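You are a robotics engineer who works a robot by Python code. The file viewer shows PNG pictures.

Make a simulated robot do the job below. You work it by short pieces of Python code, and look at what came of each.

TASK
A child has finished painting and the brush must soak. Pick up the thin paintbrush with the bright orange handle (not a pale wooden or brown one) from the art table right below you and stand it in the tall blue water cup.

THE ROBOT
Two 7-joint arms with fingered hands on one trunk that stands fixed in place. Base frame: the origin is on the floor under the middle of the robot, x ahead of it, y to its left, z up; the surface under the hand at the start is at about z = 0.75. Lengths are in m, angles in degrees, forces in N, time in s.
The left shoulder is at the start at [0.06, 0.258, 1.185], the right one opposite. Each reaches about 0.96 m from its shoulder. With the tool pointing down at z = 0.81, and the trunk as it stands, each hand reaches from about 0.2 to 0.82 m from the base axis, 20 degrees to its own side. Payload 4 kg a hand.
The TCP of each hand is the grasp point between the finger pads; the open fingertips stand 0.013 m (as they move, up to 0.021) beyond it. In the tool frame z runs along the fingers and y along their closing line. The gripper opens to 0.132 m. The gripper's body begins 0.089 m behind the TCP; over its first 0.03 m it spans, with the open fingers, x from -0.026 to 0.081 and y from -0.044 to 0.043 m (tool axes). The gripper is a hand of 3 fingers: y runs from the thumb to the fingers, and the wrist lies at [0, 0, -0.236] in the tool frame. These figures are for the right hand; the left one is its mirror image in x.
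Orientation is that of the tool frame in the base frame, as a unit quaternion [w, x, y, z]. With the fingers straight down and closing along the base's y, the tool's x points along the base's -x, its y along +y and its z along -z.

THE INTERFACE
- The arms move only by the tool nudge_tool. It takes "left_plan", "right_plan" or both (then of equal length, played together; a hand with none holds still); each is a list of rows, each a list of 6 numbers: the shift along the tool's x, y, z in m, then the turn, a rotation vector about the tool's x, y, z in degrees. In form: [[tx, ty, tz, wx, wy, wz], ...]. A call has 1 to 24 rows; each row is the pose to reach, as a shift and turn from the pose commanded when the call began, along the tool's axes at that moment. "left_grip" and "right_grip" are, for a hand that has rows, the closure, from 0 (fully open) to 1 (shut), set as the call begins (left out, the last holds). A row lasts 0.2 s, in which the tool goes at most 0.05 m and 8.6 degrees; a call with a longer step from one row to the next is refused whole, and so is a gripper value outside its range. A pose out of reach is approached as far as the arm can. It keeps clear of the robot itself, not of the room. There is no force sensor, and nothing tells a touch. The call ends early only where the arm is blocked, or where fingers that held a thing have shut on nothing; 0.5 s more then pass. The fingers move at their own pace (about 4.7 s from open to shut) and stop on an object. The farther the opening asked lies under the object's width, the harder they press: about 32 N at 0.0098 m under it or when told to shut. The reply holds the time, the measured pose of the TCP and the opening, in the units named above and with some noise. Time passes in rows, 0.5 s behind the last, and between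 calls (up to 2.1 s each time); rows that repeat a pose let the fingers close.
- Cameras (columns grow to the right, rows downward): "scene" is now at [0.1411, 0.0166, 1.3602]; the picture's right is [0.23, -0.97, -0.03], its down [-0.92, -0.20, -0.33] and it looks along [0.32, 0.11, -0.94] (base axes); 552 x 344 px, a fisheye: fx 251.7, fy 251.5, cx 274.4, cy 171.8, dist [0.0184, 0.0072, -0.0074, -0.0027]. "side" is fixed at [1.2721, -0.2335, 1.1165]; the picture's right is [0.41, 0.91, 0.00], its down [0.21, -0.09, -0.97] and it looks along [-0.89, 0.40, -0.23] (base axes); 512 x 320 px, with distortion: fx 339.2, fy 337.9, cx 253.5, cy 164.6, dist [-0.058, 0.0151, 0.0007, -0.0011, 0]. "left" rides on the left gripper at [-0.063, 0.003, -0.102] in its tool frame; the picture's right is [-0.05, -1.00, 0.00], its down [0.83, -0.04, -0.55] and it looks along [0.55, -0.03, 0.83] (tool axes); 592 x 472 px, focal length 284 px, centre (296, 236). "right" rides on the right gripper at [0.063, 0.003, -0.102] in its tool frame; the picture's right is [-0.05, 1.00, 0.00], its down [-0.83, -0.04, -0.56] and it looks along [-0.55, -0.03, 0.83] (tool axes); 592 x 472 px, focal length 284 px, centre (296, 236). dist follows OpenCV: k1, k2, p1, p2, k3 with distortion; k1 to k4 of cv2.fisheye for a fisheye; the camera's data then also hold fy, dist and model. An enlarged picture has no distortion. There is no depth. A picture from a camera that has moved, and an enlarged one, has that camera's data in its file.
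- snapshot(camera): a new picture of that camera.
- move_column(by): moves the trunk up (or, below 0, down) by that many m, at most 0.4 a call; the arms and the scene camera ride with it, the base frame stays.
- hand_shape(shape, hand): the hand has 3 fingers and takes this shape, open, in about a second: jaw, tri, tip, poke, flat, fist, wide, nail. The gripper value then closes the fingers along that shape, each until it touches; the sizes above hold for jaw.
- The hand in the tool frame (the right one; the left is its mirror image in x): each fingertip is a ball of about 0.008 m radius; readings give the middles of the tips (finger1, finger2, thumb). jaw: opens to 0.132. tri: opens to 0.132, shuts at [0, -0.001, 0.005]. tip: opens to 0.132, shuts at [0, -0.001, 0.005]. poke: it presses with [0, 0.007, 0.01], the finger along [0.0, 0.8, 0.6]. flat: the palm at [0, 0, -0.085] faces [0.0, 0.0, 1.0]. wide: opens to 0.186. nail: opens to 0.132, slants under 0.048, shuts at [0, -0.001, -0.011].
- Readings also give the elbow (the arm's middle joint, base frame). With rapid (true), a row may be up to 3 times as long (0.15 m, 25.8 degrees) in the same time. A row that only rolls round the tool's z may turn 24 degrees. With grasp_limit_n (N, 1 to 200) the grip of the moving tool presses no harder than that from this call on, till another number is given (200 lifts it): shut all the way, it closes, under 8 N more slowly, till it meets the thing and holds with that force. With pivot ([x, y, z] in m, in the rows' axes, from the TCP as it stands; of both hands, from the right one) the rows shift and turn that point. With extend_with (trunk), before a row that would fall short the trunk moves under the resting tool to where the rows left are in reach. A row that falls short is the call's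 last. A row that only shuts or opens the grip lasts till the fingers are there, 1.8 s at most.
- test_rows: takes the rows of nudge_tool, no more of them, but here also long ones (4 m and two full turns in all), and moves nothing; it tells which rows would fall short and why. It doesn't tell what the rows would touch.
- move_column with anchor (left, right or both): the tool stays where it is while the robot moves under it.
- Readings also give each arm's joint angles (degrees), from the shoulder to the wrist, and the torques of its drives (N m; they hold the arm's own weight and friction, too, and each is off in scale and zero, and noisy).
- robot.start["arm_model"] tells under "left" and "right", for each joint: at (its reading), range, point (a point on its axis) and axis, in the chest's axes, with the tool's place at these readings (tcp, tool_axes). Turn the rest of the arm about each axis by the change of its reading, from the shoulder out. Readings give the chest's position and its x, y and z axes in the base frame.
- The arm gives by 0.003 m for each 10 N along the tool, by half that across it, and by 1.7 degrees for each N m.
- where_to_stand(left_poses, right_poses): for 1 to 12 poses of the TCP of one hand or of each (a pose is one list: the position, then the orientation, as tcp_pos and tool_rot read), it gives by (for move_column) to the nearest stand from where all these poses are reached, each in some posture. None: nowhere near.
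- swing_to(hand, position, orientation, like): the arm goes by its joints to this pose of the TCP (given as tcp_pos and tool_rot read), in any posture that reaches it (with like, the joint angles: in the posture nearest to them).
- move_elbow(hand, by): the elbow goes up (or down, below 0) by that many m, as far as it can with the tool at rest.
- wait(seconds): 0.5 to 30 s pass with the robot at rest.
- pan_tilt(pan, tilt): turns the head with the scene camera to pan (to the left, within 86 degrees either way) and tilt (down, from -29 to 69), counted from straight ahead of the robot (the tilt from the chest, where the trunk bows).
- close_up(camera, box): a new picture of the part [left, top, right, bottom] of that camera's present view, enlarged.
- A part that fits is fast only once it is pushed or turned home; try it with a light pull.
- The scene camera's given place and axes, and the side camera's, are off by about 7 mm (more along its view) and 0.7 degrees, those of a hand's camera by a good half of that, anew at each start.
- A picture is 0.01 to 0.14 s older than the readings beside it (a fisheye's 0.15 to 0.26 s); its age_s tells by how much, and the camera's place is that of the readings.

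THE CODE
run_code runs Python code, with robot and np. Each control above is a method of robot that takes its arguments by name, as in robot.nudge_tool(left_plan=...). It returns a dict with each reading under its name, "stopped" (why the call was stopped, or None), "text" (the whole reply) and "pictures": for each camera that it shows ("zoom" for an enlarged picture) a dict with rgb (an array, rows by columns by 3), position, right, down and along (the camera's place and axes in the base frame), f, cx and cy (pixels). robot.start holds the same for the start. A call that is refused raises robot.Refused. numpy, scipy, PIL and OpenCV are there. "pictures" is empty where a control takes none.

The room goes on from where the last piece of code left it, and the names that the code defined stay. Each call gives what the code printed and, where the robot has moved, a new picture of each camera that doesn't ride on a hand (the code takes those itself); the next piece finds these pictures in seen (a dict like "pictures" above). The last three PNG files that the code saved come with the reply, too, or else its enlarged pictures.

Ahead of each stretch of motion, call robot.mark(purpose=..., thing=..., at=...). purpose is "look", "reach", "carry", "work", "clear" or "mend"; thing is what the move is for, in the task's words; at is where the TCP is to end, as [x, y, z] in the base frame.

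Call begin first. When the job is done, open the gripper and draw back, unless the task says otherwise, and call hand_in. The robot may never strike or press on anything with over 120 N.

Request:
begin()

```text
The code runs in /workdir/runs/start0.
time: 0.0
left_tcp_pos: [0.5718, 0.2882, 1.1458]
left_tool_rot: [-0.001, -0.001, 1.0, -0.002]
left_opening: 0.1318
left_shape: jaw
left_fingertips: [[-0.0117, 0.0741, 0.005], [0.0121, 0.0749, 0.0051], [0.0005, -0.075, 0.004]]
left_joint angles: [106.2, 49.4, -70.6, 80.9, -89.1, 115.3, -57.4]
left_joint torques: [18.8, -1.78, 8.89, 0.65, 0.64, -0.03, -0.04]
left_elbow: [0.301, 0.4971, 1.2274]
right_tcp_pos: [0.5532, -0.1136, 1.1324]
right_tool_rot: [-0.002, 0.0, 1.0, 0.0]
right_opening: 0.1319
right_shape: jaw
right_fingertips: [[0.0118, 0.0743, 0.0052], [-0.0115, 0.0743, 0.0048], [0.0002, -0.0753, 0.0041]]
right_joint angles: [101.7, 29.6, -66.2, 81.7, -91.2, 115.3, 142.3]
right_joint torques: [20.39, 0.51, 11.7, 1.94, 0.62, -0.13, -0.17]
right_elbow: [0.3716, -0.3988, 1.2137]
trunk travel left (down, up): [-0.219, 0.243]
chest position: [0.0268, 0.001, 1.1895]
chest axes: [[0.9877, 0.0003, -0.1562], [-0.0004, 1.0, -0.0007], [0.1562, 0.0008, 0.9877]]
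head pan, tilt: [13.1, 61.9]
at 0 s; pictures: scene, side
```

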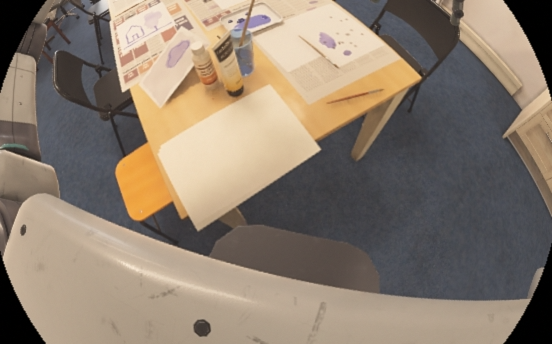

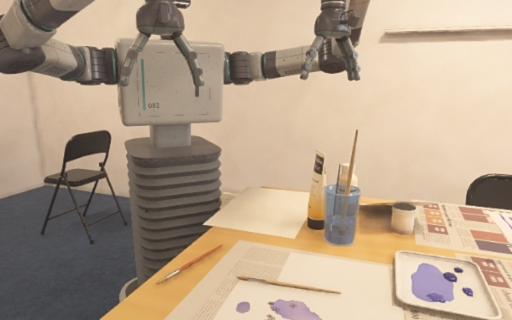

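```python
from PIL import Image
import cv2
print(robot.start.keys())
P={}
for c in ['scene','side','left','right']:
    r=robot.snapshot(camera=c); p=r['pictures'][c]; P[c]=p
    print(c,{k:v for k,v in p.items() if k!='rgb'})
Image.fromarray(P['right']['rgb']).resize((1184,944),Image.LANCZOS).save('r.png')
Image.fromarray(P['left']['rgb']).resize((1184,944),Image.LANCZOS).save('l.png')
Image.fromarray(P['scene']['rgb']).resize((1104,688),Image.LANCZOS).save('s.png')
print(robot.start['arm_model'])
```

```text
dict_keys(['stopped', 'text', 'time', 'left_tcp_pos', 'left_tool_rot', 'left_opening', 'left_shape', 'left_fingertips', 'left_joint angles', 'left_joint torques', 'left_elbow', 'right_tcp_pos', 'right_tool_rot', 'right_opening', 'right_shape', 'right_fingertips', 'right_joint angles', 'right_joint torques', 'right_elbow', 'trunk travel left (down, up)', 'chest position', 'chest axes', 'head pan, tilt', 'pictures', 'arm_model'])
scene {'position': array([0.1411, 0.0166, 1.3602]), 'right': array([ 0.225 , -0.9737, -0.0348]), 'down': array([-0.9219, -0.2012, -0.331 ]), 'along': array([ 0.3153,  0.1066, -0.943 ]), 'f': 251.7, 'cx': 274.4, 'cy': 171.8, 'fy': 251.5, 'dist': array([ 0.0184,  0.0072, -0.0074, -0.0027]), 'model': 'fisheye', 'age_s': 0.157}
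side {'position': array([ 1.2721, -0.2335,  1.1165]), 'right': array([0.4117, 0.9113, 0.    ]), 'down': array([ 0.2071, -0.0936, -0.9738]), 'along': array([-0.8875,  0.4009, -0.2273]), 'f': 339.2, 'cx': 253.5, 'cy': 164.6, 'fy': 337.9, 'dist': array([-0.058 ,  0.0151,  0.0007, -0.0011,  0.    ]), 'model': 'radial', 'age_s': 0.047}
left {'position': array([0.6353, 0.2912, 1.2495]), 'right': array([ 0.0539, -0.9985,  0.0011]), 'down': array([-0.8304, -0.0441,  0.5555]), 'along': array([-0.5546, -0.0309, -0.8316]), 'f': 283.7, 'cx': 296.0, 'cy': 236.0, 'age_s': 0.03}
right {'position': array([ 0.4916, -0.1102,  1.2339]), 'right': array([ 0.0508,  0.9987, -0.0013]), 'down': array([ 0.8317, -0.0416,  0.5536]), 'along': array([ 0.5529, -0.0291, -0.8328]), 'f': 283.7, 'cx': 296.0, 'cy': 236.0, 'age_s': 0.033}
{'left': {'at': [106.17, 49.36, -70.6, 80.86, -89.07, 115.3, -57.38], 'range': [[-66.0, 170.0], [-23.0, 147.0], [-147.0, 147.0], [2.0, 144.0], [-164.0, 164.0], [-115.0, 115.0], [-172.0, 172.0]], 'point': [[0.0342, 0.1838, 0.0004], [0.0342, 0.2573, 0.0005], [0.0978, 0.3347, 0.0193], [0.265, 0.4957, 0.0797], [0.363, 0.4644, 0.1476], [0.5016, 0.2863, 0.2796], [0.5104, 0.2863, 0.2253]], 'axis': [[0.0001, -1.0, -0.0007], [-0.2831, -0.0007, 0.9591], [-0.6246, -0.7587, -0.1849], [0.5088, -0.2157, -0.8334], [-0.6841, 0.4864, -0.5435], [0.5308, 0.8431, 0.0864], [-0.1598, -0.0005, 0.9871]], 'slides': [False, False, False, False, False, False, False], 'tcp': [0.5394, 0.2864, 0.0463], 'tool_axes': [[-0.9871, -0.0015, -0.1598], [-0.0016, 1.0, 0.0003], [0.1598, 0.0005, -0.9871]]}, 'right': {'at': [101.73, 29.61, -66.19, 81.72, -91.21, 115.31, 142.33], 'range': [[-66.0, 170.0], [-23.0, 147.0], [-147.0, 147.0], [2.0, 144.0], [-164.0, 164.0], [-115.0, 115.0], [-172.0, 172.0]], 'point': [[0.0342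, -0.1855, 0.0001], [0.0342, -0.259, 0.0001], [0.1209, -0.3094, 0.0185], [0.3343, -0.4018, 0.0768], [0.4161, -0.3355, 0.141], [0.4859, -0.1145, 0.2621], [0.4947, -0.1145, 0.2078]], 'axis': [[0.0001, -1.0, -0.0007], [0.208, 0.0007, -0.9781], [0.8504, -0.4942, 0.1805], [-0.3854, -0.3517, 0.8531], [0.4769, 0.7156, 0.5104], [-0.7817, 0.6108, -0.1261], [0.1595, 0.0004, -0.9872]], 'slides': [False, False, False, False, False, False, False], 'tcp': [0.5236, -0.1145, 0.0288], 'tool_axes': [[-0.9872, -0.0004, -0.1595], [-0.0005, 1.0, 0.0003], [0.1595, 0.0004, -0.9872]]}}
at 0 s; pictures: r.png, l.png, s.png
```

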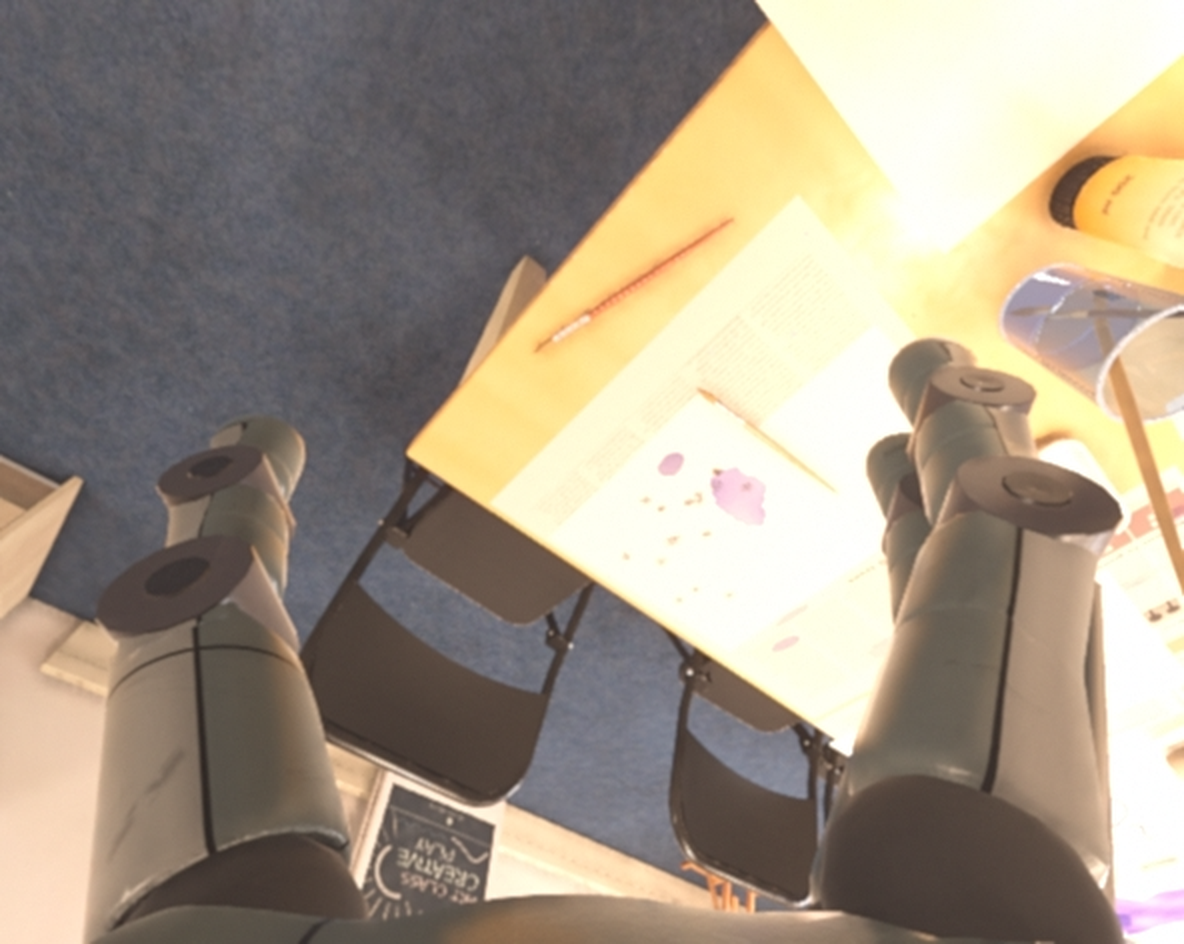

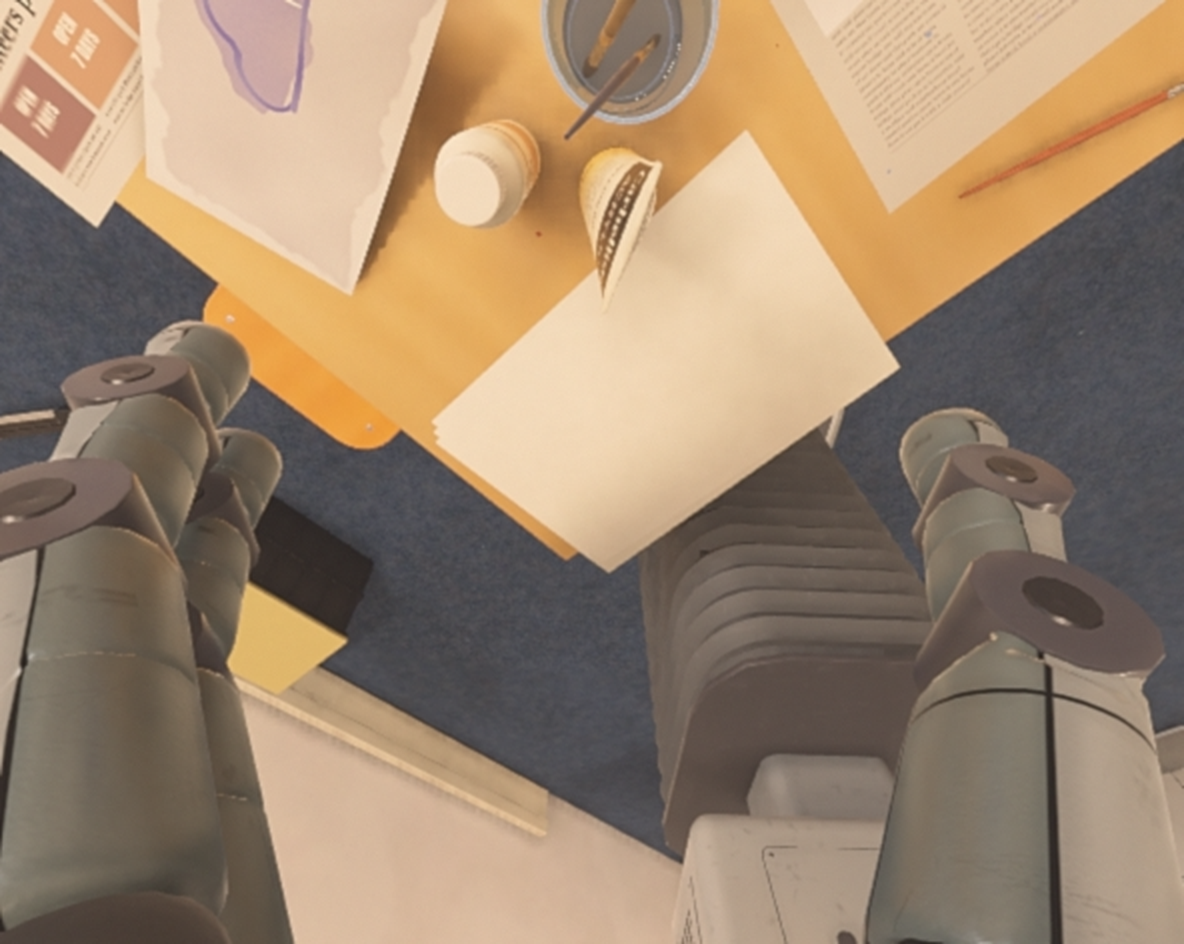

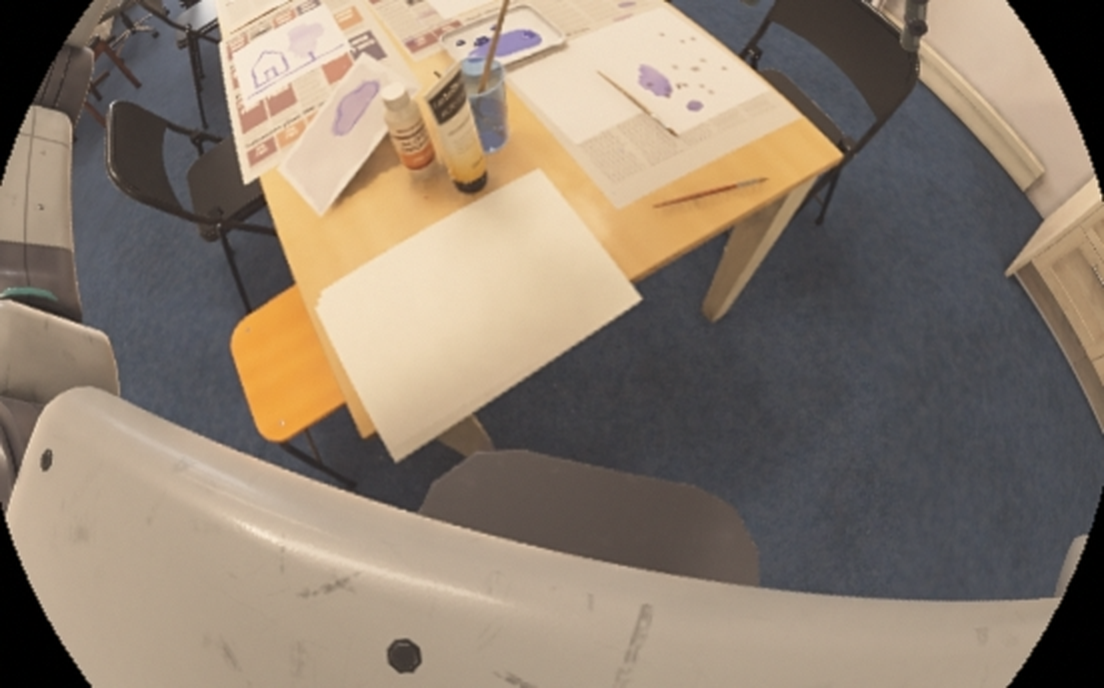

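```python
Z={}
def cu(name,cam,box,save=True):
    r=robot.close_up(camera=cam,box=box); p=r['pictures']['zoom']; Z[name]=p
    print(name,p['rgb'].shape,{k:v for k,v in p.items() if k!='rgb'})
    if save: Image.fromarray(p['rgb']).save(name+'.png')
    return p
cu('sb','scene',[315,70,395,120])
cu('db','side',[145,230,241,290])
cu('rb','right',[255,90,380,190])
```

```text
sb (552, 552, 3) {'position': array([0.1411, 0.0166, 1.3602]), 'right': array([ 0.225 , -0.9737, -0.0348]), 'down': array([-0.9219, -0.2012, -0.331 ]), 'along': array([ 0.3153,  0.1066, -0.943 ]), 'f': 1441.4, 'cx': -237.9, 'cy': 761.2, 'age_s': 0.157}
db (320, 512, 3) {'position': array([ 1.2721, -0.2335,  1.1165]), 'right': array([0.4117, 0.9113, 0.    ]), 'down': array([ 0.2071, -0.0936, -0.9738]), 'along': array([-0.8875,  0.4009, -0.2273]), 'f': 1762.4, 'cx': 573.4, 'cy': -341.7, 'age_s': 0.047}
rb (472, 592, 3) {'position': array([ 0.4916, -0.1102,  1.2339]), 'right': array([ 0.0508,  0.9987, -0.0013]), 'down': array([ 0.8317, -0.0416,  0.5536]), 'along': array([ 0.5529, -0.0291, -0.8328]), 'f': 1339.3, 'cx': 194.5, 'cy': 689.1, 'age_s': 0.033}
at 0 s; pictures: sb.png, db.png, rb.png
```

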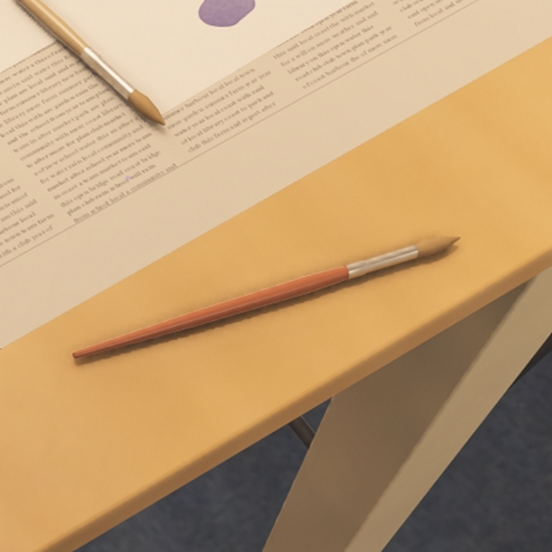

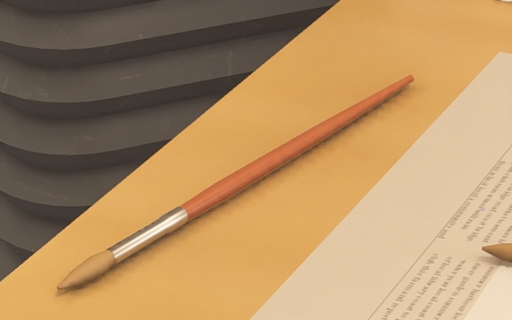

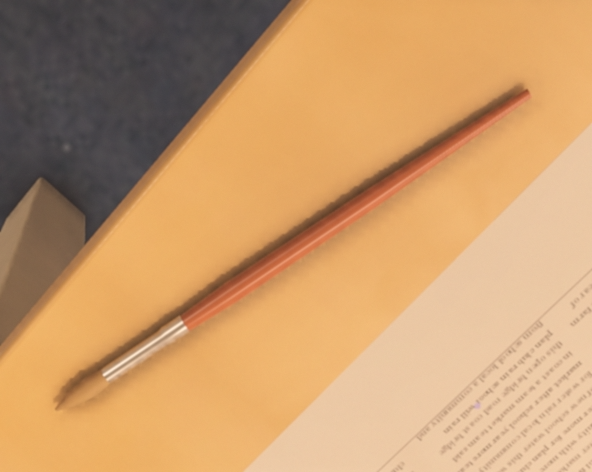

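```python
cu('sc','scene',[180,0,310,100])
cu('dc','side',[260,120,440,260])
cu('lc','left',[240,0,390,120])
```

```text
sc (552, 552, 3) {'position': array([0.1411, 0.0166, 1.3602]), 'right': array([ 0.225 , -0.9737, -0.0348]), 'down': array([-0.9219, -0.2012, -0.331 ]), 'along': array([ 0.3153,  0.1066, -0.943 ]), 'f': 870.5, 'cx': 406.1, 'cy': 774.1, 'age_s': 0.157}
dc (320, 512, 3) {'position': array([ 1.2721, -0.2335,  1.1165]), 'right': array([0.4117, 0.9113, 0.    ]), 'down': array([ 0.2071, -0.0936, -0.9738]), 'along': array([-0.8875,  0.4009, -0.2273]), 'f': 756.6, 'cx': 35.9, 'cy': 101.8, 'age_s': 0.047}
lc (472, 592, 3) {'position': array([0.6353, 0.2912, 1.2495]), 'right': array([ 0.0539, -0.9985,  0.0011]), 'down': array([-0.8304, -0.0441,  0.5555]), 'along': array([-0.5546, -0.0309, -0.8316]), 'f': 1116.1, 'cx': 221.3, 'cy': 928.3, 'age_s': 0.03}
at 0 s; pictures: sc.png, dc.png, lc.png
```

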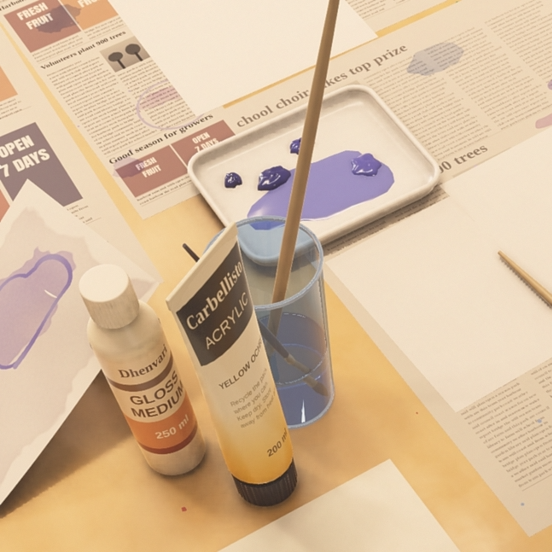

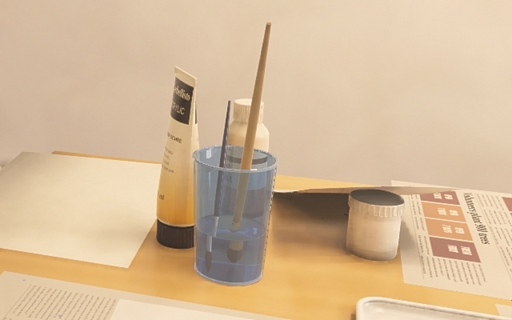

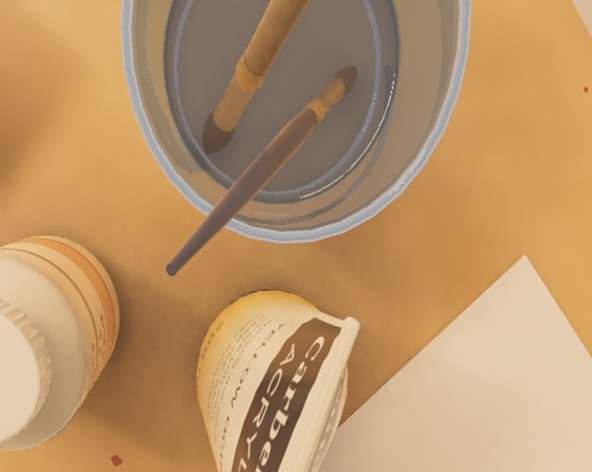

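```python
def ray(p,u,v):
    if p.get('model')=='fisheye':
        K=np.array([[p['f'],0,p['cx']],[0,p['fy'],p['cy']],[0,0,1.]])
        x,y=cv2.fisheye.undistortPoints(np.array([[[u,v]]],float),K,np.array(p['dist'],float))[0,0]
    elif p.get('model')=='radial':
        K=np.array([[p['f'],0,p['cx']],[0,p['fy'],p['cy']],[0,0,1.]])
        x,y=cv2.undistortPoints(np.array([[[u,v]]],float),K,np.array(p['dist'],float))[0,0]
    else:
        x,y=(u-p['cx'])/p['f'],(v-p['cy'])/p['f']
    d=np.array(p['right'])*x+np.array(p['down'])*y+np.array(p['along'])
    return np.array(p['position'],float),d/np.linalg.norm(d)
def tri(*obs):
    A=np.zeros((3,3));b=np.zeros(3);rs=[ray(*o) for o in obs]
    for o,d in rs:
        M=np.eye(3)-np.outer(d,d);A+=M;b+=M@o
    x=np.linalg.solve(A,b)
    return x,[round(float(np.linalg.norm(np.cross(x-o,d))),4) for o,d in rs]
def onz(p,u,v,z):
    o,d=ray(p,u,v);return o+d*(z-o[2])/d[2]
def proj(p,X):
    d=np.array(X)-p['position'];z=d@p['along']
    return np.array([p['cx']+p['f']*(d@p['right'])/z,p['cy']+p['f']*(d@p['down'])/z]).T
np.set_printoptions(precision=4,suppress=True)
F={'end':[('sb',73,355.5),('db',413,77.5),('rb',529,92)],
'tip':[('sb',459.5,238.5),('db',57,289),('rb',55,409)],
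'fer':[('sb',348,271),('db',185,213.5),('rb',184,325)],
'fer2':[('sb',416,251),('db',112,256),('rb',105,376)]}
for k,o in F.items():
    print(k,tri(*[(Z[n],u,v) for n,u,v in o]))
    for n,u,v in o: print('   ',n,onz(Z[n],u,v,0.754))
print('darkend',tri((Z['sc'],184,245),(Z['dc'],229.5,101),(Z['lc'],171,271)))
print('tubecorner',tri((Z['sc'],237,223),(Z['dc'],176,67),(Z['lc'],352,321)))
print('papercorner',tri((Z['sc'],390,459),(Z['dc'],126,267),(Z['lc'],526,255)))
print('red dot',tri((Z['sc'],184,509),(Z['lc'],116,460)))
print('red dot2',tri((Z['sc'],417,412),(Z['lc'],586,89)))
cu('rc','right',[470,60,592,230])
cu('dc2','side',[310,150,380,255])
cu('sc2','scene',[215,0,275,85])
```

```text
end (array([ 0.5802, -0.0072,  0.7558]), [0.0092, 0.007, 0.0036])
    sb [ 0.5818 -0.0165  0.754 ]
    db [0.5804 0.0001 0.754 ]
    rb [ 0.5782 -0.004   0.754 ]
tip (array([ 0.6822, -0.1782,  0.7571]), [0.0138, 0.0087, 0.0059])
    sb [ 0.6886 -0.1938  0.754 ]
    db [ 0.6841 -0.1703  0.754 ]
    rb [ 0.6807 -0.1732  0.754 ]
fer (array([ 0.6525, -0.127 ,  0.7579]), [0.0134, 0.0094, 0.0051])
    sb [ 0.6581 -0.1419  0.754 ]
    db [ 0.6524 -0.1177  0.754 ]
    rb [ 0.6509 -0.1227  0.754 ]
fer2 (array([ 0.6702, -0.1576,  0.758 ]), [0.014, 0.0095, 0.0055])
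    sb [ 0.6768 -0.1735  0.754 ]
    db [ 0.6707 -0.1486  0.754 ]
    rb [ 0.6687 -0.1532  0.754 ]
darkend (array([0.6183, 0.2986, 0.9289]), [0.0037, 0.0024, 0.0041])
tubecorner (array([0.6047, 0.2482, 0.965 ]), [0.0021, 0.0125, 0.0133])
papercorner (array([0.6186, 0.1684, 0.7517]), [0.0056, 0.0024, 0.0045])
red dot (array([0.537 , 0.3268, 0.7459]), [0.0034, 0.0034])
red dot2 (array([0.6731, 0.1562, 0.7454]), [0.0047, 0.0047])
rc (472, 592, 3) {'position': array([ 0.4916, -0.1102,  1.2339]), 'right': array([ 0.0508,  0.9987, -0.0013]), 'down': array([ 0.8317, -0.0416,  0.5536]), 'along': array([ 0.5529, -0.0291, -0.8328]), 'f': 787.8, 'cx': -229.8, 'cy': 488.7, 'age_s': 0.033}
dc2 (320, 512, 3) {'position': array([ 1.2721, -0.2335,  1.1165]), 'right': array([0.4117, 0.9113, 0.    ]), 'down': array([ 0.2071, -0.0936, -0.9738]), 'along': array([-0.8875,  0.4009, -0.2273]), 'f': 1018.2, 'cx': -21.4, 'cy': 44.5, 'age_s': 0.047}
sc2 (552, 552, 3) {'position': array([0.1411, 0.0166, 1.3602]), 'right': array([ 0.225 , -0.9737, -0.0348]), 'down': array([-0.9219, -0.2012, -0.331 ]), 'along': array([ 0.3153,  0.1066, -0.943 ]), 'f': 1193.2, 'cx': 443.7, 'cy': 979.6, 'age_s': 0.157}
at 0 s; pictures: rc.png, dc2.png, sc2.png
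```

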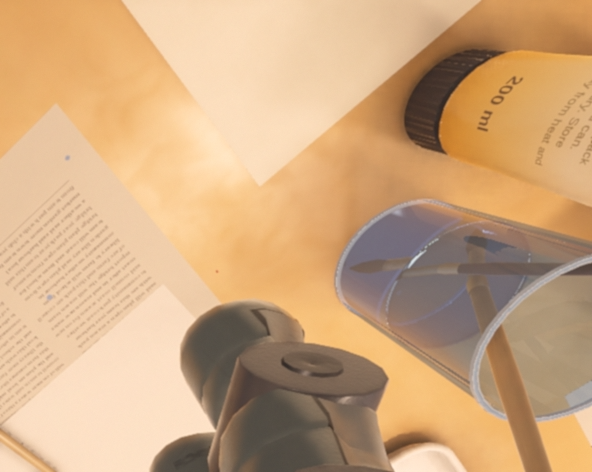

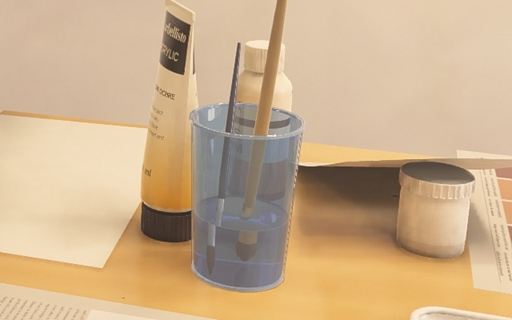

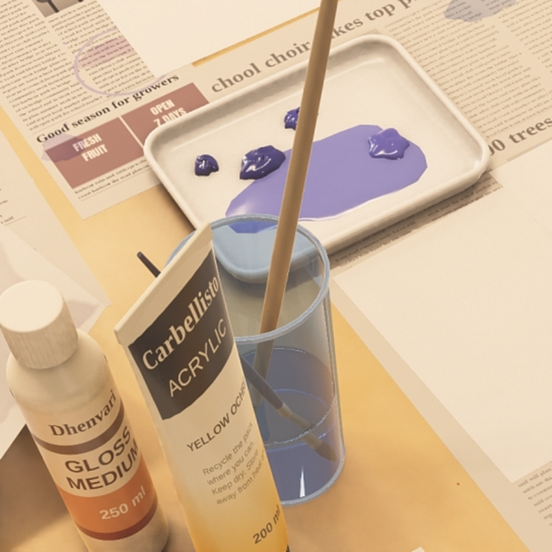

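```python
cu('lb','left',[420,0,592,130])
cu('sn','scene',[260,60,345,160])
cu('dn','side',[190,200,330,290])
```

```text
lb (472, 592, 3) {'position': array([0.6353, 0.2912, 1.2495]), 'right': array([ 0.0539, -0.9985,  0.0011]), 'down': array([-0.8304, -0.0441,  0.5555]), 'along': array([-0.5546, -0.0309, -0.8316]), 'f': 976.6, 'cx': -426.8, 'cy': 812.3, 'age_s': 0.03}
sn (552, 552, 3) {'position': array([0.1411, 0.0166, 1.3602]), 'right': array([ 0.225 , -0.9737, -0.0348]), 'down': array([-0.9219, -0.2012, -0.331 ]), 'along': array([ 0.3153,  0.1066, -0.943 ]), 'f': 1254.2, 'cx': 121.5, 'cy': 610.8, 'age_s': 0.157}
dn (320, 512, 3) {'position': array([ 1.2721, -0.2335,  1.1165]), 'right': array([0.4117, 0.9113, 0.    ]), 'down': array([ 0.2071, -0.0936, -0.9738]), 'along': array([-0.8875,  0.4009, -0.2273]), 'f': 1185.0, 'cx': 232.5, 'cy': -124.3, 'age_s': 0.047}
at 0 s; pictures: lb.png, sn.png, dn.png
```

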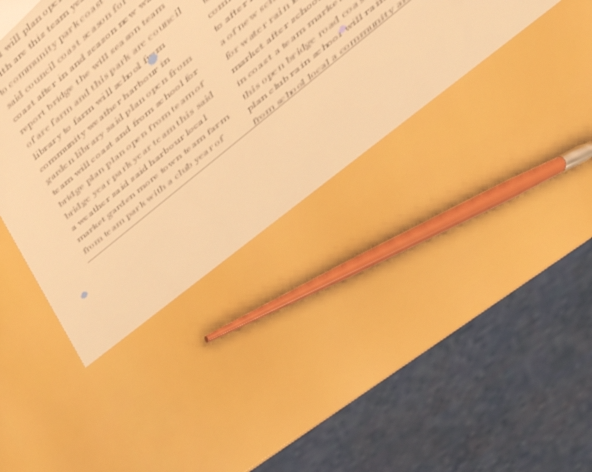

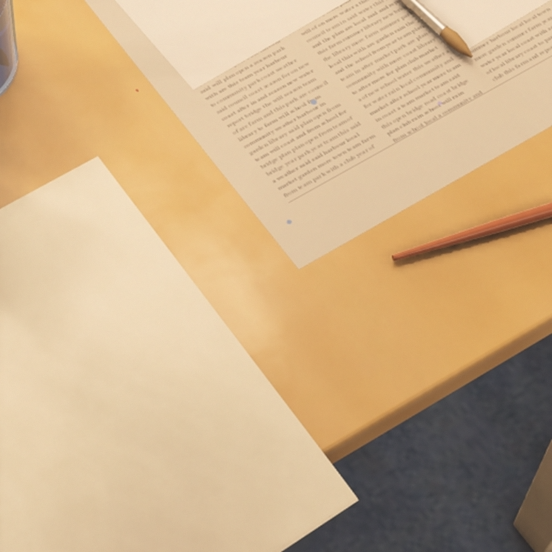

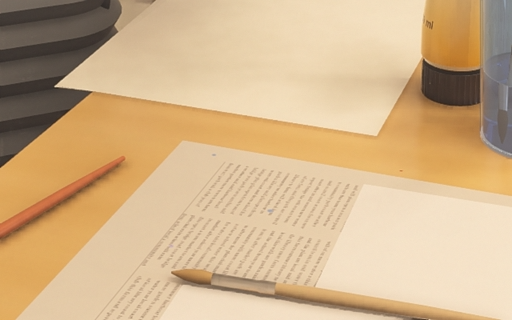

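```python
from scipy.optimize import least_squares
from scipy.spatial.transform import Rotation as R, Slerp
camof={'s':'scene','d':'side','l':'left','r':'right'}
Z['l0']=P['left'];Z['r0']=P['right']
F={'end':[('sb',73.5,355.5),('db',413,77.5),('rb',529,92),('lb',206,340),('sn',393,258),('dn',125,158.5)],
'tip':[('sb',459.5,238.5),('db',57,289),('rb',55,409)],
'fer':[('sb',348,271),('db',185,213.5),('rb',184,325),('lb',564,163)],
'fer2':[('sb',416,251),('db',112,256),('rb',105,376)],
'dark':[('sc',184,245),('dc',229.5,101),('lc',171,271),('sc2',139,254),('dc2',238.5,42.5)],
'pc':[('sc',390,459),('dc',126,267),('lc',526,255),('rc',260,186),('sn',97.5,156),('dn',377,135.5)],
'pc2':[('sn',359,500),('dn',54,87),('l0',449.5,183.5)],
'nc':[('lb',86,367),('sn',300,268.5),('dn',182,140.5),('rc',56,103),('db',500,52)],
'dot1':[('sc',184,509),('lc',116,460)],
'dot2':[('sc',417,412),('lc',586,89),('rc',217,271),('sn',137,90),('dn',401,171)],
'b1':[('lb',84,295),('sn',289.5,221.5),('dn',214,155),('rc',67,157.5)],
'b2':[('lb',152,59.5),('sn',314,102),('dn',270.5,211),('rc',49.5,297)],
'b3':[('lb',342,30),('sb',127.5,178.5),('db',483,209),('rb',477,405)],
'wc':[('sn',194,89),('dn',363,184.5),('rc',163,285)],
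}
cams='sdlr';keys=list(F)
def corr(p,c):
    q=dict(p);Rm=R.from_rotvec(c[3:]).as_matrix()
    q['position']=p['position']+c[:3]
    for k in('right','down','along'):q[k]=Rm@p[k]
    return q
X0=np.array([tri(*[(Z[n],u,v) for n,u,v in F[k]])[0] for k in keys])
def res(x):
    C=x[:24].reshape(4,6);X=x[24:-1].reshape(-1,3);zt=x[-1];r=[]
    for i,k in enumerate(keys):
        for n,u,v in F[k]:
            r+=list((proj(corr(Z[n],C[cams.index(n[0])]),X[i])-[u,v])/1.0)
        if k in('nc','dot1','dot2','b1','b2','b3','wc'): r.append((X[i,2]-zt)/0.0007)
    for i,c in enumerate(cams):
        s=1 if c in'sd' else .55
        r+=list(C[i,:3]/(0.005*s))+list(C[i,3:]/np.radians(0.5*s))
    return np.array(r)
sol=least_squares(res,np.r_[np.zeros(24),X0.ravel(),0.75])
C=sol.x[:24].reshape(4,6);XX=dict(zip(keys,sol.x[24:-1].reshape(-1,3)))
print(sol.cost,sol.x[-1]);print(np.c_[C[:,:3],np.degrees(C[:,3:])])
cov=np.linalg.inv(sol.jac.T@sol.jac);print(np.sqrt(np.diag(cov))[24:27],np.sqrt(cov[-1,-1]))
for k in keys:print(k,XX[k],[np.round(proj(corr(Z[n],C[cams.index(n[0])]),XX[k])-[u,v],1).tolist() for n,u,v in F[k]])
Q={n:corr(Z[n],C[cams.index(n[0])]) for n in Z}
rim={'lc':[(126,20),(134,100),(160,165),(200,207),(250,233),(290,238),(350,225),(400,190),(440,130),(462,60),(467,10)],
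'sc2':[(328,268),(320,298),(295,322),(260,337),(315,240),(270,217),(235,217),(190,237)],
'dc2':[(191,116),(304,124),(247,138),(215,132),(280,137),(215,105)],
'rc':[(473,380),(485,335),(520,292),(570,263),(490,412),(550,417)]}
def rr(x):
    return np.array([np.linalg.norm(onz(Q[n],u,v,x[2])[:2]-x[:2])-x[3] for n in rim for u,v in rim[n]])
s2=least_squares(rr,[0.67,0.26,0.88,0.04]);print('rim',s2.x,np.round(s2.fun*1000,1))
RIM=s2.x
print('len',np.linalg.norm(XX['tip']-XX['end']))
print('darktip',tri((Q['lc'],355,67),(Q['dc2'],210,277),(Q['sc2'],338,461),(Q['rc'],352,268)))
print('bigtip',tri((Q['lc'],208,151),(Q['dc2'],245,262)))
print('tubecorner1',tri((Q['lc'],352,321),(Q['sc2'],209,224)))
print('tubecorner2',tri((Q['l0'],302.5,154),(Q['sc2'],115,329),(Q['dc'],176,67)))
print('bottle cap',tri((Q['l0'],235,93),(Q['sc2'],32,305),(Q['dc2'],264,42)))
# big brush: top from side ray and plane of scene line
o,d1=ray(Q['sc2'],329,0);_,d2=ray(Q['sc2'],262,360);n=np.cross(d1,d2)
for uv in[(268.5,23),(246,165)]:
    o2,d=ray(Q['dc'],*uv);print('big',o2+d*((o-o2)@n)/(d@n))
for u,v in[(192,272),(284,278),(238,292)]:print(onz(Q['dc2'],u,v,0.75))
```

```text
29.181587385387868 0.7495621420453199
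[[ 0.0077  0.0065 -0.013   0.4829  0.2357  0.4145]
 [ 0.0078 -0.0056  0.0062  0.0326 -0.0802 -0.0144]
 [-0.0029 -0.0012 -0.0039  0.24    0.3188  0.0158]
 [-0.0018  0.0009  0.0059 -0.0111  0.0333  0.0445]]
[0.0022 0.0021 0.0033] 0.0033148814617465256
end [ 0.5771 -0.0015  0.7531] [[0.3, 0.1], [-0.5, 0.5], [0.7, -0.2], [0.0, -0.6], [-0.3, -0.1], [-0.7, -0.6]]
tip [ 0.6815 -0.1737  0.7524] [[1.1, 0.3], [2.0, 0.1], [-1.2, -0.1]]
fer [ 0.651  -0.1219  0.754 ] [[-1.1, -0.9], [-2.0, -0.2], [0.2, 0.7], [-0.8, 0.1]]
fer2 [ 0.669  -0.1528  0.7535] [[-0.8, -0.1], [-0.8, -0.1], [0.2, 0.2]]
dark [0.6121 0.3024 0.9295] [[0.0, -0.2], [-0.3, -0.5], [-0.2, 0.0], [0.3, 0.1], [0.2, 0.2]]
pc [0.6131 0.1748 0.7507] [[-0.1, -0.6], [1.6, 0.6], [-0.3, 0.3], [0.0, -0.0], [0.6, -0.1], [-0.9, -0.1]]
pc2 [ 0.4316 -0.0087  0.7486] [[0.0, 0.1], [0.3, 0.1], [0.6, 0.1]]
nc [0.5622 0.0474 0.7496] [[0.5, 0.1], [-0.6, 0.3], [1.0, -0.1], [-0.4, 0.0], [-0.3, 0.0]]
dot1 [0.5311 0.3302 0.7495] [[-0.3, 0.0], [0.1, -0.0]]
dot2 [0.6643 0.1636 0.7495] [[0.1, 0.6], [0.1, 0.1], [0.2, 0.4], [0.3, -0.0], [0.4, -0.1]]
b1 [0.5916 0.0586 0.7495] [[0.5, -0.1], [-0.1, 0.3], [0.2, 0.1], [0.4, -0.0]]
b2 [0.6759 0.0605 0.7494] [[0.4, -0.1], [-0.3, 0.1], [0.1, -0.1], [0.1, -0.2]]
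b3 [ 0.689  -0.011   0.7494] [[-0.0, 0.0], [0.4, -0.3], [0.1, 0.1], [0.2, -0.2]]
wc [0.6711 0.1307 0.75  ] [[0.2, 0.2], [1.0, -0.1], [-0.6, -0.5]]
rim [0.6621 0.274  0.8794 0.044 ] [-0.7 -0.3  0.3 -0.1 -0.3 -0.4 -0.1  0.2 -0.1 -0.1  0.1 -0.6 -1.1 -1.9
 -1.5 -0.7  0.1  0.8  0.4 -0.7 -0.1  1.4 -0.6  0.2  1.4  0.   1.1  2.6
  1.4  0.1 -1. ]
len 0.20134988040078305
darktip (array([0.6657, 0.2446, 0.7515]), [0.0019, 0.0004, 0.0029, 0.0013])
bigtip (array([0.6402, 0.2982, 0.7437]), [0.0017, 0.0017])
tubecorner1 (array([0.6062, 0.2594, 0.9556]), [0.0002, 0.0002])
tubecorner2 (array([0.5386, 0.28  , 0.9568]), [0.0011, 0.0011, 0.0003])
bottle cap (array([0.5854, 0.3521, 0.9183]), [0.0016, 0.0016, 0.0014])
big [0.7645 0.2163 1.0393]
big [0.696  0.2606 0.8836]
[0.6491 0.2388 0.75  ]
[0.6887 0.3004 0.75  ]
[0.6932 0.2507 0.75  ]
at 0 s; pictures: none, as the robot has not moved
```

```python
from scipy.ndimage import map_coordinates
E=XX['end'];T=XX['tip'];bd=(T-E);bd[2]=0;bd/=np.linalg.norm(bd);bn=np.array([-bd[1],bd[0],0])
for nm in['lb','rb','sb']:
    im=Q[nm]['rgb'].astype(float);g=im[...,1]/im[...,0];out=[]
    for s in np.arange(0.01,0.14,0.01):
        c=E+bd*s;v=c-Q[nm]['position'];w=np.cross(v,bd);w/=np.linalg.norm(w)
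        ts=np.linspace(-.01,.01,201);uv=proj(Q[nm],c+ts[:,None]*w)
        pr=map_coordinates(g,[uv[:,1],uv[:,0]],order=1);th=(np.median(np.r_[pr[:20],pr[-20:]])+np.percentile(pr,8))/2
        out.append(round((pr<th).sum()*0.1,1))
    print(nm,out)
def q2R(q):return R.from_quat([q[1],q[2],q[3],q[0]])
def R2q(r):q=r.as_quat();return [float(q[3]),float(q[0]),float(q[1]),float(q[2])]
def frame(x,z):
    x=np.array(x,float);x/=np.linalg.norm(x);z=np.array(z,float);z-=x*(z@x);z/=np.linalg.norm(z)
    return R.from_matrix(np.c_[x,np.cross(z,x),z])
def rows(p0,R0,poses):
    return [[float(a) for a in np.r_[R0.inv().apply(p-p0),np.degrees((R0.inv()*r).as_rotvec())]] for p,r in poses]
cp=np.array(robot.start['right_tcp_pos']);cR=q2R(robot.start['right_tool_rot'])
G=E+bd*0.052;Rg=frame(bd,[0,0,-1]);Ri=frame([0,-0.1,-1],[0.05,1,0])
poses=[(np.r_[G[:2],0.81],Rg),(np.r_[G[:2],0.748],Rg),(np.r_[G[:2],0.85],Rg),(np.array([0.65,0.15,1.05]),Ri),(np.array([0.66,0.28,1.05]),Ri),(np.array([0.66,0.275,0.91]),Ri)]
print(robot.test_rows(right_plan=rows(cp,cR,poses))['text'])
# free line in the cup
def segd(P_,a,b):
    t=np.clip((P_-a)@(b-a)/((b-a)@(b-a)),0,1);return np.linalg.norm(P_-a-t[:,None]*(b-a),axis=1)
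dark=(np.array([0.6657,0.2446,0.7535]),XX['dark']);big=(np.array([0.6402,0.298,0.755]),np.array([0.7645,0.2163,1.0393]))
def clear(b,t):
    s=np.linspace(0,1,40)[:,None];Pp=np.r_[b,0.76]*(1-s)+np.r_[t,0.92]*s
    rb=np.minimum(0.004,0.001+s[:,0]*0.05)
    wall=np.where(Pp[:,2]<0.882,0.034+0.008*(Pp[:,2]-0.75)/0.13-np.linalg.norm(Pp[:,:2]-RIM[:2],axis=1),1)
    return min((segd(Pp,*dark)-0.0035-rb).min(),(segd(Pp,*big)-0.006-rb).min(),(wall-rb).min())
out=[];gr=np.arange(-0.032,0.033,0.004)
for tx in gr[::2]:
  line=[]
  for ty in np.arange(-0.04,0.041,0.008):
    best=max((clear(RIM[:2]+[bx,by],RIM[:2]+[tx,ty]),bx,by) for bx in gr for by in gr if bx*bx+by*by<0.031**2)
    line.append('%4.1f(%3d,%3d)'%tuple(np.round(np.array(best)*1000,1)))
  print('%3d'%round(tx*1000),' '.join(line))
```

```text
lb [np.float64(4.1), np.float64(5.1), np.float64(5.5), np.float64(5.9), np.float64(6.5), np.float64(7.0), np.float64(7.0), np.float64(7.4), np.float64(7.5), np.float64(7.6), np.float64(7.6), np.float64(7.9), np.float64(7.3)]
rb [np.float64(4.0), np.float64(4.5), np.float64(5.2), np.float64(5.8), np.float64(6.2), np.float64(6.6), np.float64(6.8), np.float64(6.9), np.float64(7.2), np.float64(7.4), np.float64(7.9), np.float64(8.2), np.float64(7.5)]
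sb [np.float64(4.5), np.float64(4.7), np.float64(5.2), np.float64(5.6), np.float64(6.1), np.float64(6.2), np.float64(7.3), np.float64(7.0), np.float64(7.2), np.float64(7.2), np.float64(7.4), np.float64(7.2), np.float64(6.9)]
every row is in reach
right fingertips at the last pose, as now bent (base frame): [[0.586, 0.282, 0.899], [0.586, 0.285, 0.923], [0.735, 0.275, 0.913]]
-32  4.8( 28,  4)  7.5( 24, -4)  9.3( 20,-12)  9.1( 20,-12)  8.0( 20,-16)  6.5( 16,-16)  6.5( 16,-20)  4.8( 16,-24)  4.1( 16,-24)  4.3( -4,-12)  3.0(  0,-16)
-24  6.9( 24,  4)  9.6( 20, -4)  9.8( 20,-12)  8.6( 20,-12)  8.4( 16,-16)  8.0( 16,-20)  5.4( 16,-20)  4.6( 16,-24)  4.3(-24,  4)  5.6(-20, -4)  4.3(-12,-16)
-16  7.6( 24,  0) 11.2( 20, -8)  9.9( 16,-12)  9.4( 16,-16)  7.4( 16,-20)  6.3( 16,-20)  4.8( 12,-20)  4.1(-20,  4)  5.7(-24,  4)  7.3(-24, -4)  6.8(-16,-12)
 -8  8.2( 24,  0) 11.2( 16, -8) 10.2( 16,-12)  8.9( 16,-16)  7.2( 16,-20)  5.5( 12,-20)  4.3( 12,-24)  5.4(-24,  4)  6.9(-24,  0)  7.8(-24, -4)  7.7(-24, -8)
  0  8.1(  8,  0) 10.8( 16,-12)  9.1( 16,-16)  7.5( 12,-16)  6.2( 12,-20)  4.8( 12,-24)  4.3(-24,  4)  5.3(-24,  0)  6.1(-24, -4)  6.7(-24, -8)  6.8(-24,-12)
  8  7.4(  4,  0) 10.0( 12, -8)  8.7( 16,-16)  6.4( 16,-20)  5.3( 12,-24)  4.0(-28,  8)  4.9(-28,  4)  5.4(-28,  0)  6.1(  8, 24)  7.4( 12, 20)  5.7(-24,-12)
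 16  6.9(  0,  4)  8.6(  8, -8)  7.5( 12,-16)  4.9( 12,-24)  3.3(-28,  8)  4.5(-28,  8)  5.3(-28,  4)  6.0( 16, 20)  7.2( 12, 20)  6.7( 20,  8)  4.5(-28, -4)
 24  5.2( -8,  4)  7.0(  0, -4)  5.8( 12,-20)  3.2(-20,  4)  4.2(-28,  8)  4.3(-28,  4)  5.2( 12, 24)  6.6( 12, 20)  6.9(  8, 20)  4.9( 20,  0)  3.2(-28,-12)
 32  4.0(-16,  8)  5.4( -8,  0)  3.2(-24,  8)  3.0(-28,  8)  2.5(-28,  4)  4.3(  4, 28)  6.4(  8, 24)  7.0(  4, 24)  4.7(  8, 12)  2.9( 20,-16)  1.2( 16,-24)
at 0 s; pictures: scene, side
```

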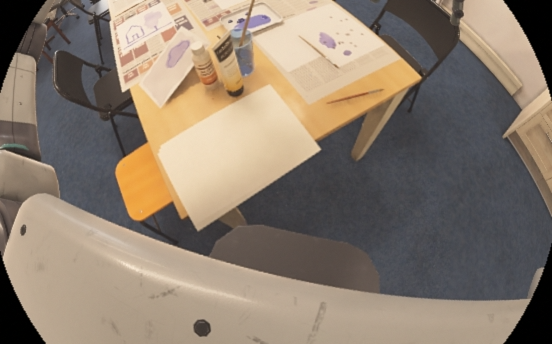

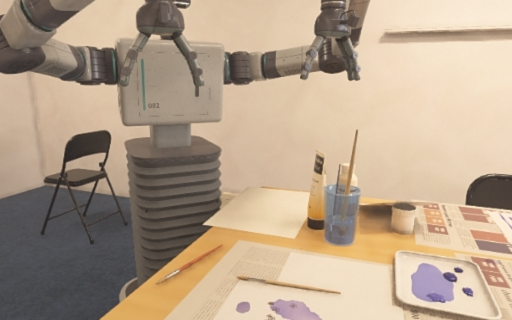

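```python
def prof(n,a=0.25):
    t=np.linspace(0,1,2001);v=np.minimum(1,np.minimum(t,1-t)/a);s=np.cumsum(v);s/=s[-1]
    return np.interp(np.arange(1,n+1)/n,t,s)
def line(p1,R1,n,a=0.25):
    sl=Slerp([0,1],R.concatenate([cR,R1]));return [(cp+(np.array(p1)-cp)*s,sl(min(s,1))) for s in prof(n,a)]
def go(poses,**kw):
    global cp,cR,last
    last=robot.nudge_tool(right_plan=rows(cp,cR,poses),**kw)
    if last['stopped']: print('STOPPED',last['stopped']);cp=np.array(last['right_tcp_pos']);cR=q2R(last['right_tool_rot'])
    else: cp,cR=np.array(poses[-1][0]),poses[-1][1]
    print('\n'.join(l for l in last['text'].split('\n') if not l.startswith('left_') or 'tcp' in l));print('cmd',cp,np.round(R2q(cR),3))
    return last
robot.mark(purpose='reach',thing='paintbrush with the orange handle',at=[float(G[0]),float(G[1]),0.75])
r=robot.hand_shape(shape='nail',hand='right');print(r['right_fingertips'],r['right_opening'])
go(line(np.r_[G[:2],0.79],Rg,22),right_grip=0.865)
p=robot.snapshot(camera='right')['pictures']['right'];Z['r1']=p
Image.fromarray(p['rgb']).resize((1184,944),Image.LANCZOS).save('r.png')
cu('r1z','right',[196,110,396,290])
```

```text
[[0.0118, 0.0743, 0.0052], [-0.0115, 0.0743, 0.0048], [0.0002, -0.0753, 0.0041]] 0.1319
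time: 6.5
left_tcp_pos: [0.572, 0.2881, 1.1455]
right_tcp_pos: [0.6044, -0.045, 0.7925]
right_tool_rot: [0.002, 0.872, -0.49, 0.002]
right_opening: 0.0168
right_shape: nail
right_fingertips: [[0.0115, 0.0175, -0.0114], [-0.0122, 0.0167, -0.011], [-0.0005, -0.0181, -0.0128]]
right_joint angles: [84.8, 19.4, -91.2, 66.5, -100.2, 79.5, 17.0]
right_joint torques: [22.06, 0.73, 11.65, 1.85, 0.67, -0.06, -0.15]
right_elbow: [0.3823, -0.3424, 1.105]
right joints allow a turn about the tool's z of: [160.0, -180.0]
trunk travel left (down, up): [-0.219, 0.243]
chest position: [0.0263, 0.001, 1.1903]
chest axes: [[0.9879, -0.0002, -0.1552], [0.0, 1.0, -0.001], [0.1552, 0.001, 0.9879]]
head pan, tilt: [13.1, 61.9]
cmd [ 0.6041 -0.046   0.79  ] [-0.    -0.871  0.491 -0.   ]
r1z (472, 592, 3) {'position': array([ 0.6337, -0.1026,  0.8951]), 'right': array([-0.8808, -0.4735,  0.0029]), 'down': array([-0.3933,  0.7351,  0.5522]), 'along': array([-0.2637,  0.4853, -0.8337]), 'f': 744.0, 'cx': 296.0, 'cy': 330.4, 'age_s': 0.023}
at 7 s; pictures: scene, side, r.png, r1z.png
```

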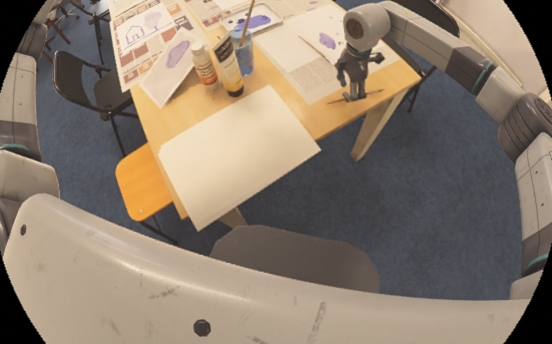

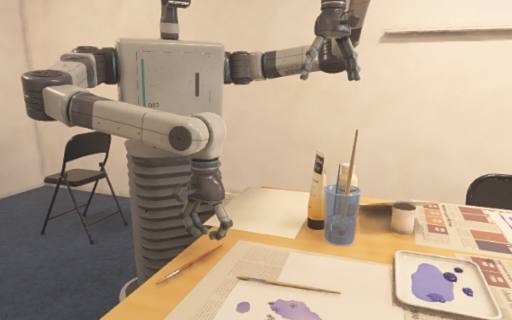

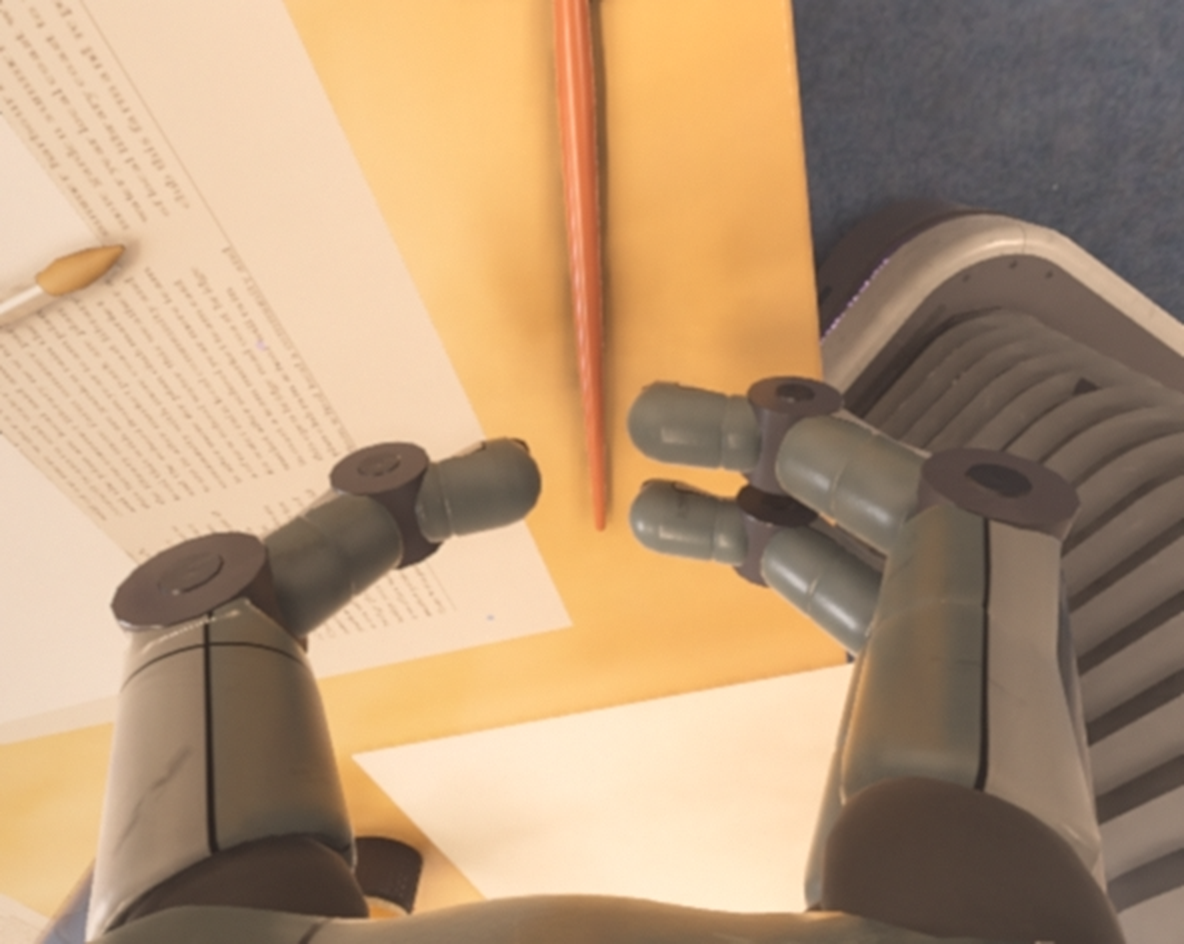

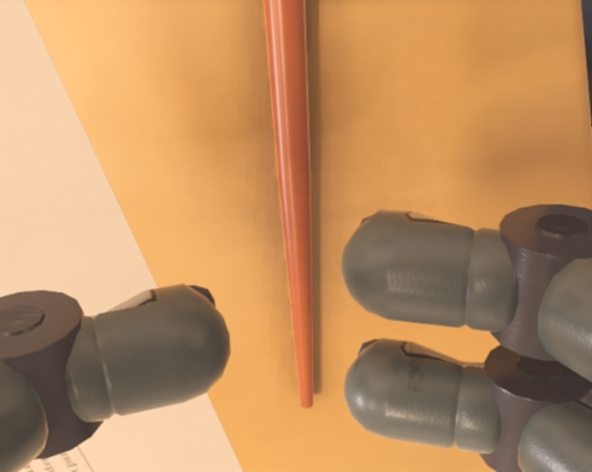

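```python
TP={n:(np.array(robot.start['right_tcp_pos']),q2R(robot.start['right_tool_rot'])) for n in['r0','rb','rc']}
rs=robot.snapshot(camera='right');print(rs.get('right_tcp_pos'),rs.get('right_fingertips'),rs['pictures']['right']['position'],Z['r1']['position'])
for n in['r1','r1z']:TP[n]=(np.array(last['right_tcp_pos']),q2R(last['right_tool_rot']))
F['end']+=[('r1z',307,406)];F['nc']+=[('r1',285.7,312.3)];F['b1']+=[('r1',245,308.6)];F['b3']+=[('r1',130,172.3)];F['pc']+=[('r1',175.8,376.3)]
def corr2(n,C):
    c=C[cams.index(n[0])]
    if n[0]=='r': c=np.r_[TP[n][1].apply(c[:3]),TP[n][1].apply(c[3:])]
    return corr(Z[n],c)
tips=np.array(last['right_fingertips'])
def res(x):
    C=x[:24].reshape(4,6);X=x[24:-1].reshape(-1,3);zt=x[-1];r=[]
    for i,k in enumerate(keys):
        for n,u,v in F[k]:
            r+=list((proj(corr2(n,C),X[i])-[u,v])/(2.0 if n=='r1z' else 1.0))
        if k in('nc','dot1','dot2','b1','b2','b3','wc'): r.append((X[i,2]-zt)/0.0007)
    for i,c in enumerate(cams):
        s=1 if c in'sd' else .55
        r+=list(C[i,:3]/(0.005*s))+list(C[i,3:]/np.radians(0.5*s))
    return np.array(r)
sol=least_squares(res,sol.x)
C=sol.x[:24].reshape(4,6);XX=dict(zip(keys,sol.x[24:-1].reshape(-1,3)))
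print(sol.cost,sol.x[-1]);print(np.c_[C[:,:3],np.degrees(C[:,3:])]);print(XX['end'],XX['tip'])
for q in[Z['r1z'],corr2('r1z',C)]:
    print('tips',proj(q,TP['r1'][0]+TP['r1'][1].apply(tips)))
    for uv in[(307,406),(295,200),(285,0)]:print(TP['r1'][1].inv().apply(onz(q,*uv,XX['end'][2])-TP['r1'][0]))
cu('dh','side',[165,195,255,275]);cu('sh','scene',[325,55,395,115])
for n in['dh','sh']:print(n,proj(corr2(n,C),TP['r1'][0]+TP['r1'][1].apply(tips)))
```

```text
None None [ 0.6337 -0.1026  0.8951] [ 0.6337 -0.1026  0.8951]
31.499270337606383 0.7518484939067197
[[ 0.0087  0.0062 -0.0129  0.4276  0.269   0.4092]
 [ 0.0046 -0.0047  0.006  -0.0825  0.0584 -0.0062]
 [-0.0034 -0.0026 -0.0038  0.16    0.4076 -0.0094]
 [ 0.0029  0.0007 -0.0059  0.034  -0.0018 -0.0464]]
[ 0.5758 -0.0024  0.7557] [ 0.6797 -0.1738  0.755 ]
tips [[403.2415 282.314 ]
 [393.9375 410.168 ]
 [163.8048 367.6398]]
[-0.05    0.0018  0.0366]
[0.0034 0.0018 0.0369]
[0.0408 0.0021 0.0371]
tips [[393.405  279.4457]
 [385.5372 400.9586]
 [167.6314 360.0051]]
[-0.052   0.0024  0.0366]
[0.0037 0.0023 0.0369]
[0.0427 0.0026 0.0371]
dh (320, 512, 3) {'position': array([ 1.2721, -0.2335,  1.1165]), 'right': array([0.4117, 0.9113, 0.    ]), 'down': array([ 0.2071, -0.0936, -0.9738]), 'along': array([-0.8875,  0.4009, -0.2273]), 'f': 1336.9, 'cx': 428.5, 'cy': -120.4, 'age_s': 0.037}
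sh (552, 552, 3) {'position': array([0.1407, 0.0169, 1.3613]), 'right': array([ 0.2247, -0.9738, -0.0343]), 'down': array([-0.9217, -0.201 , -0.3319]), 'along': array([ 0.3163,  0.1062, -0.9427]), 'f': 1566.8, 'cx': -324.1, 'cy': 882.2, 'age_s': 0.181}
dh [[211.7062 153.85  ]
 [241.5082 140.4265]
 [274.3291 159.4664]]
sh [[190.4385 359.7725]
 [135.4727 375.4581]
 [128.946  298.7585]]
at 7 s; pictures: dh.png, sh.png
```

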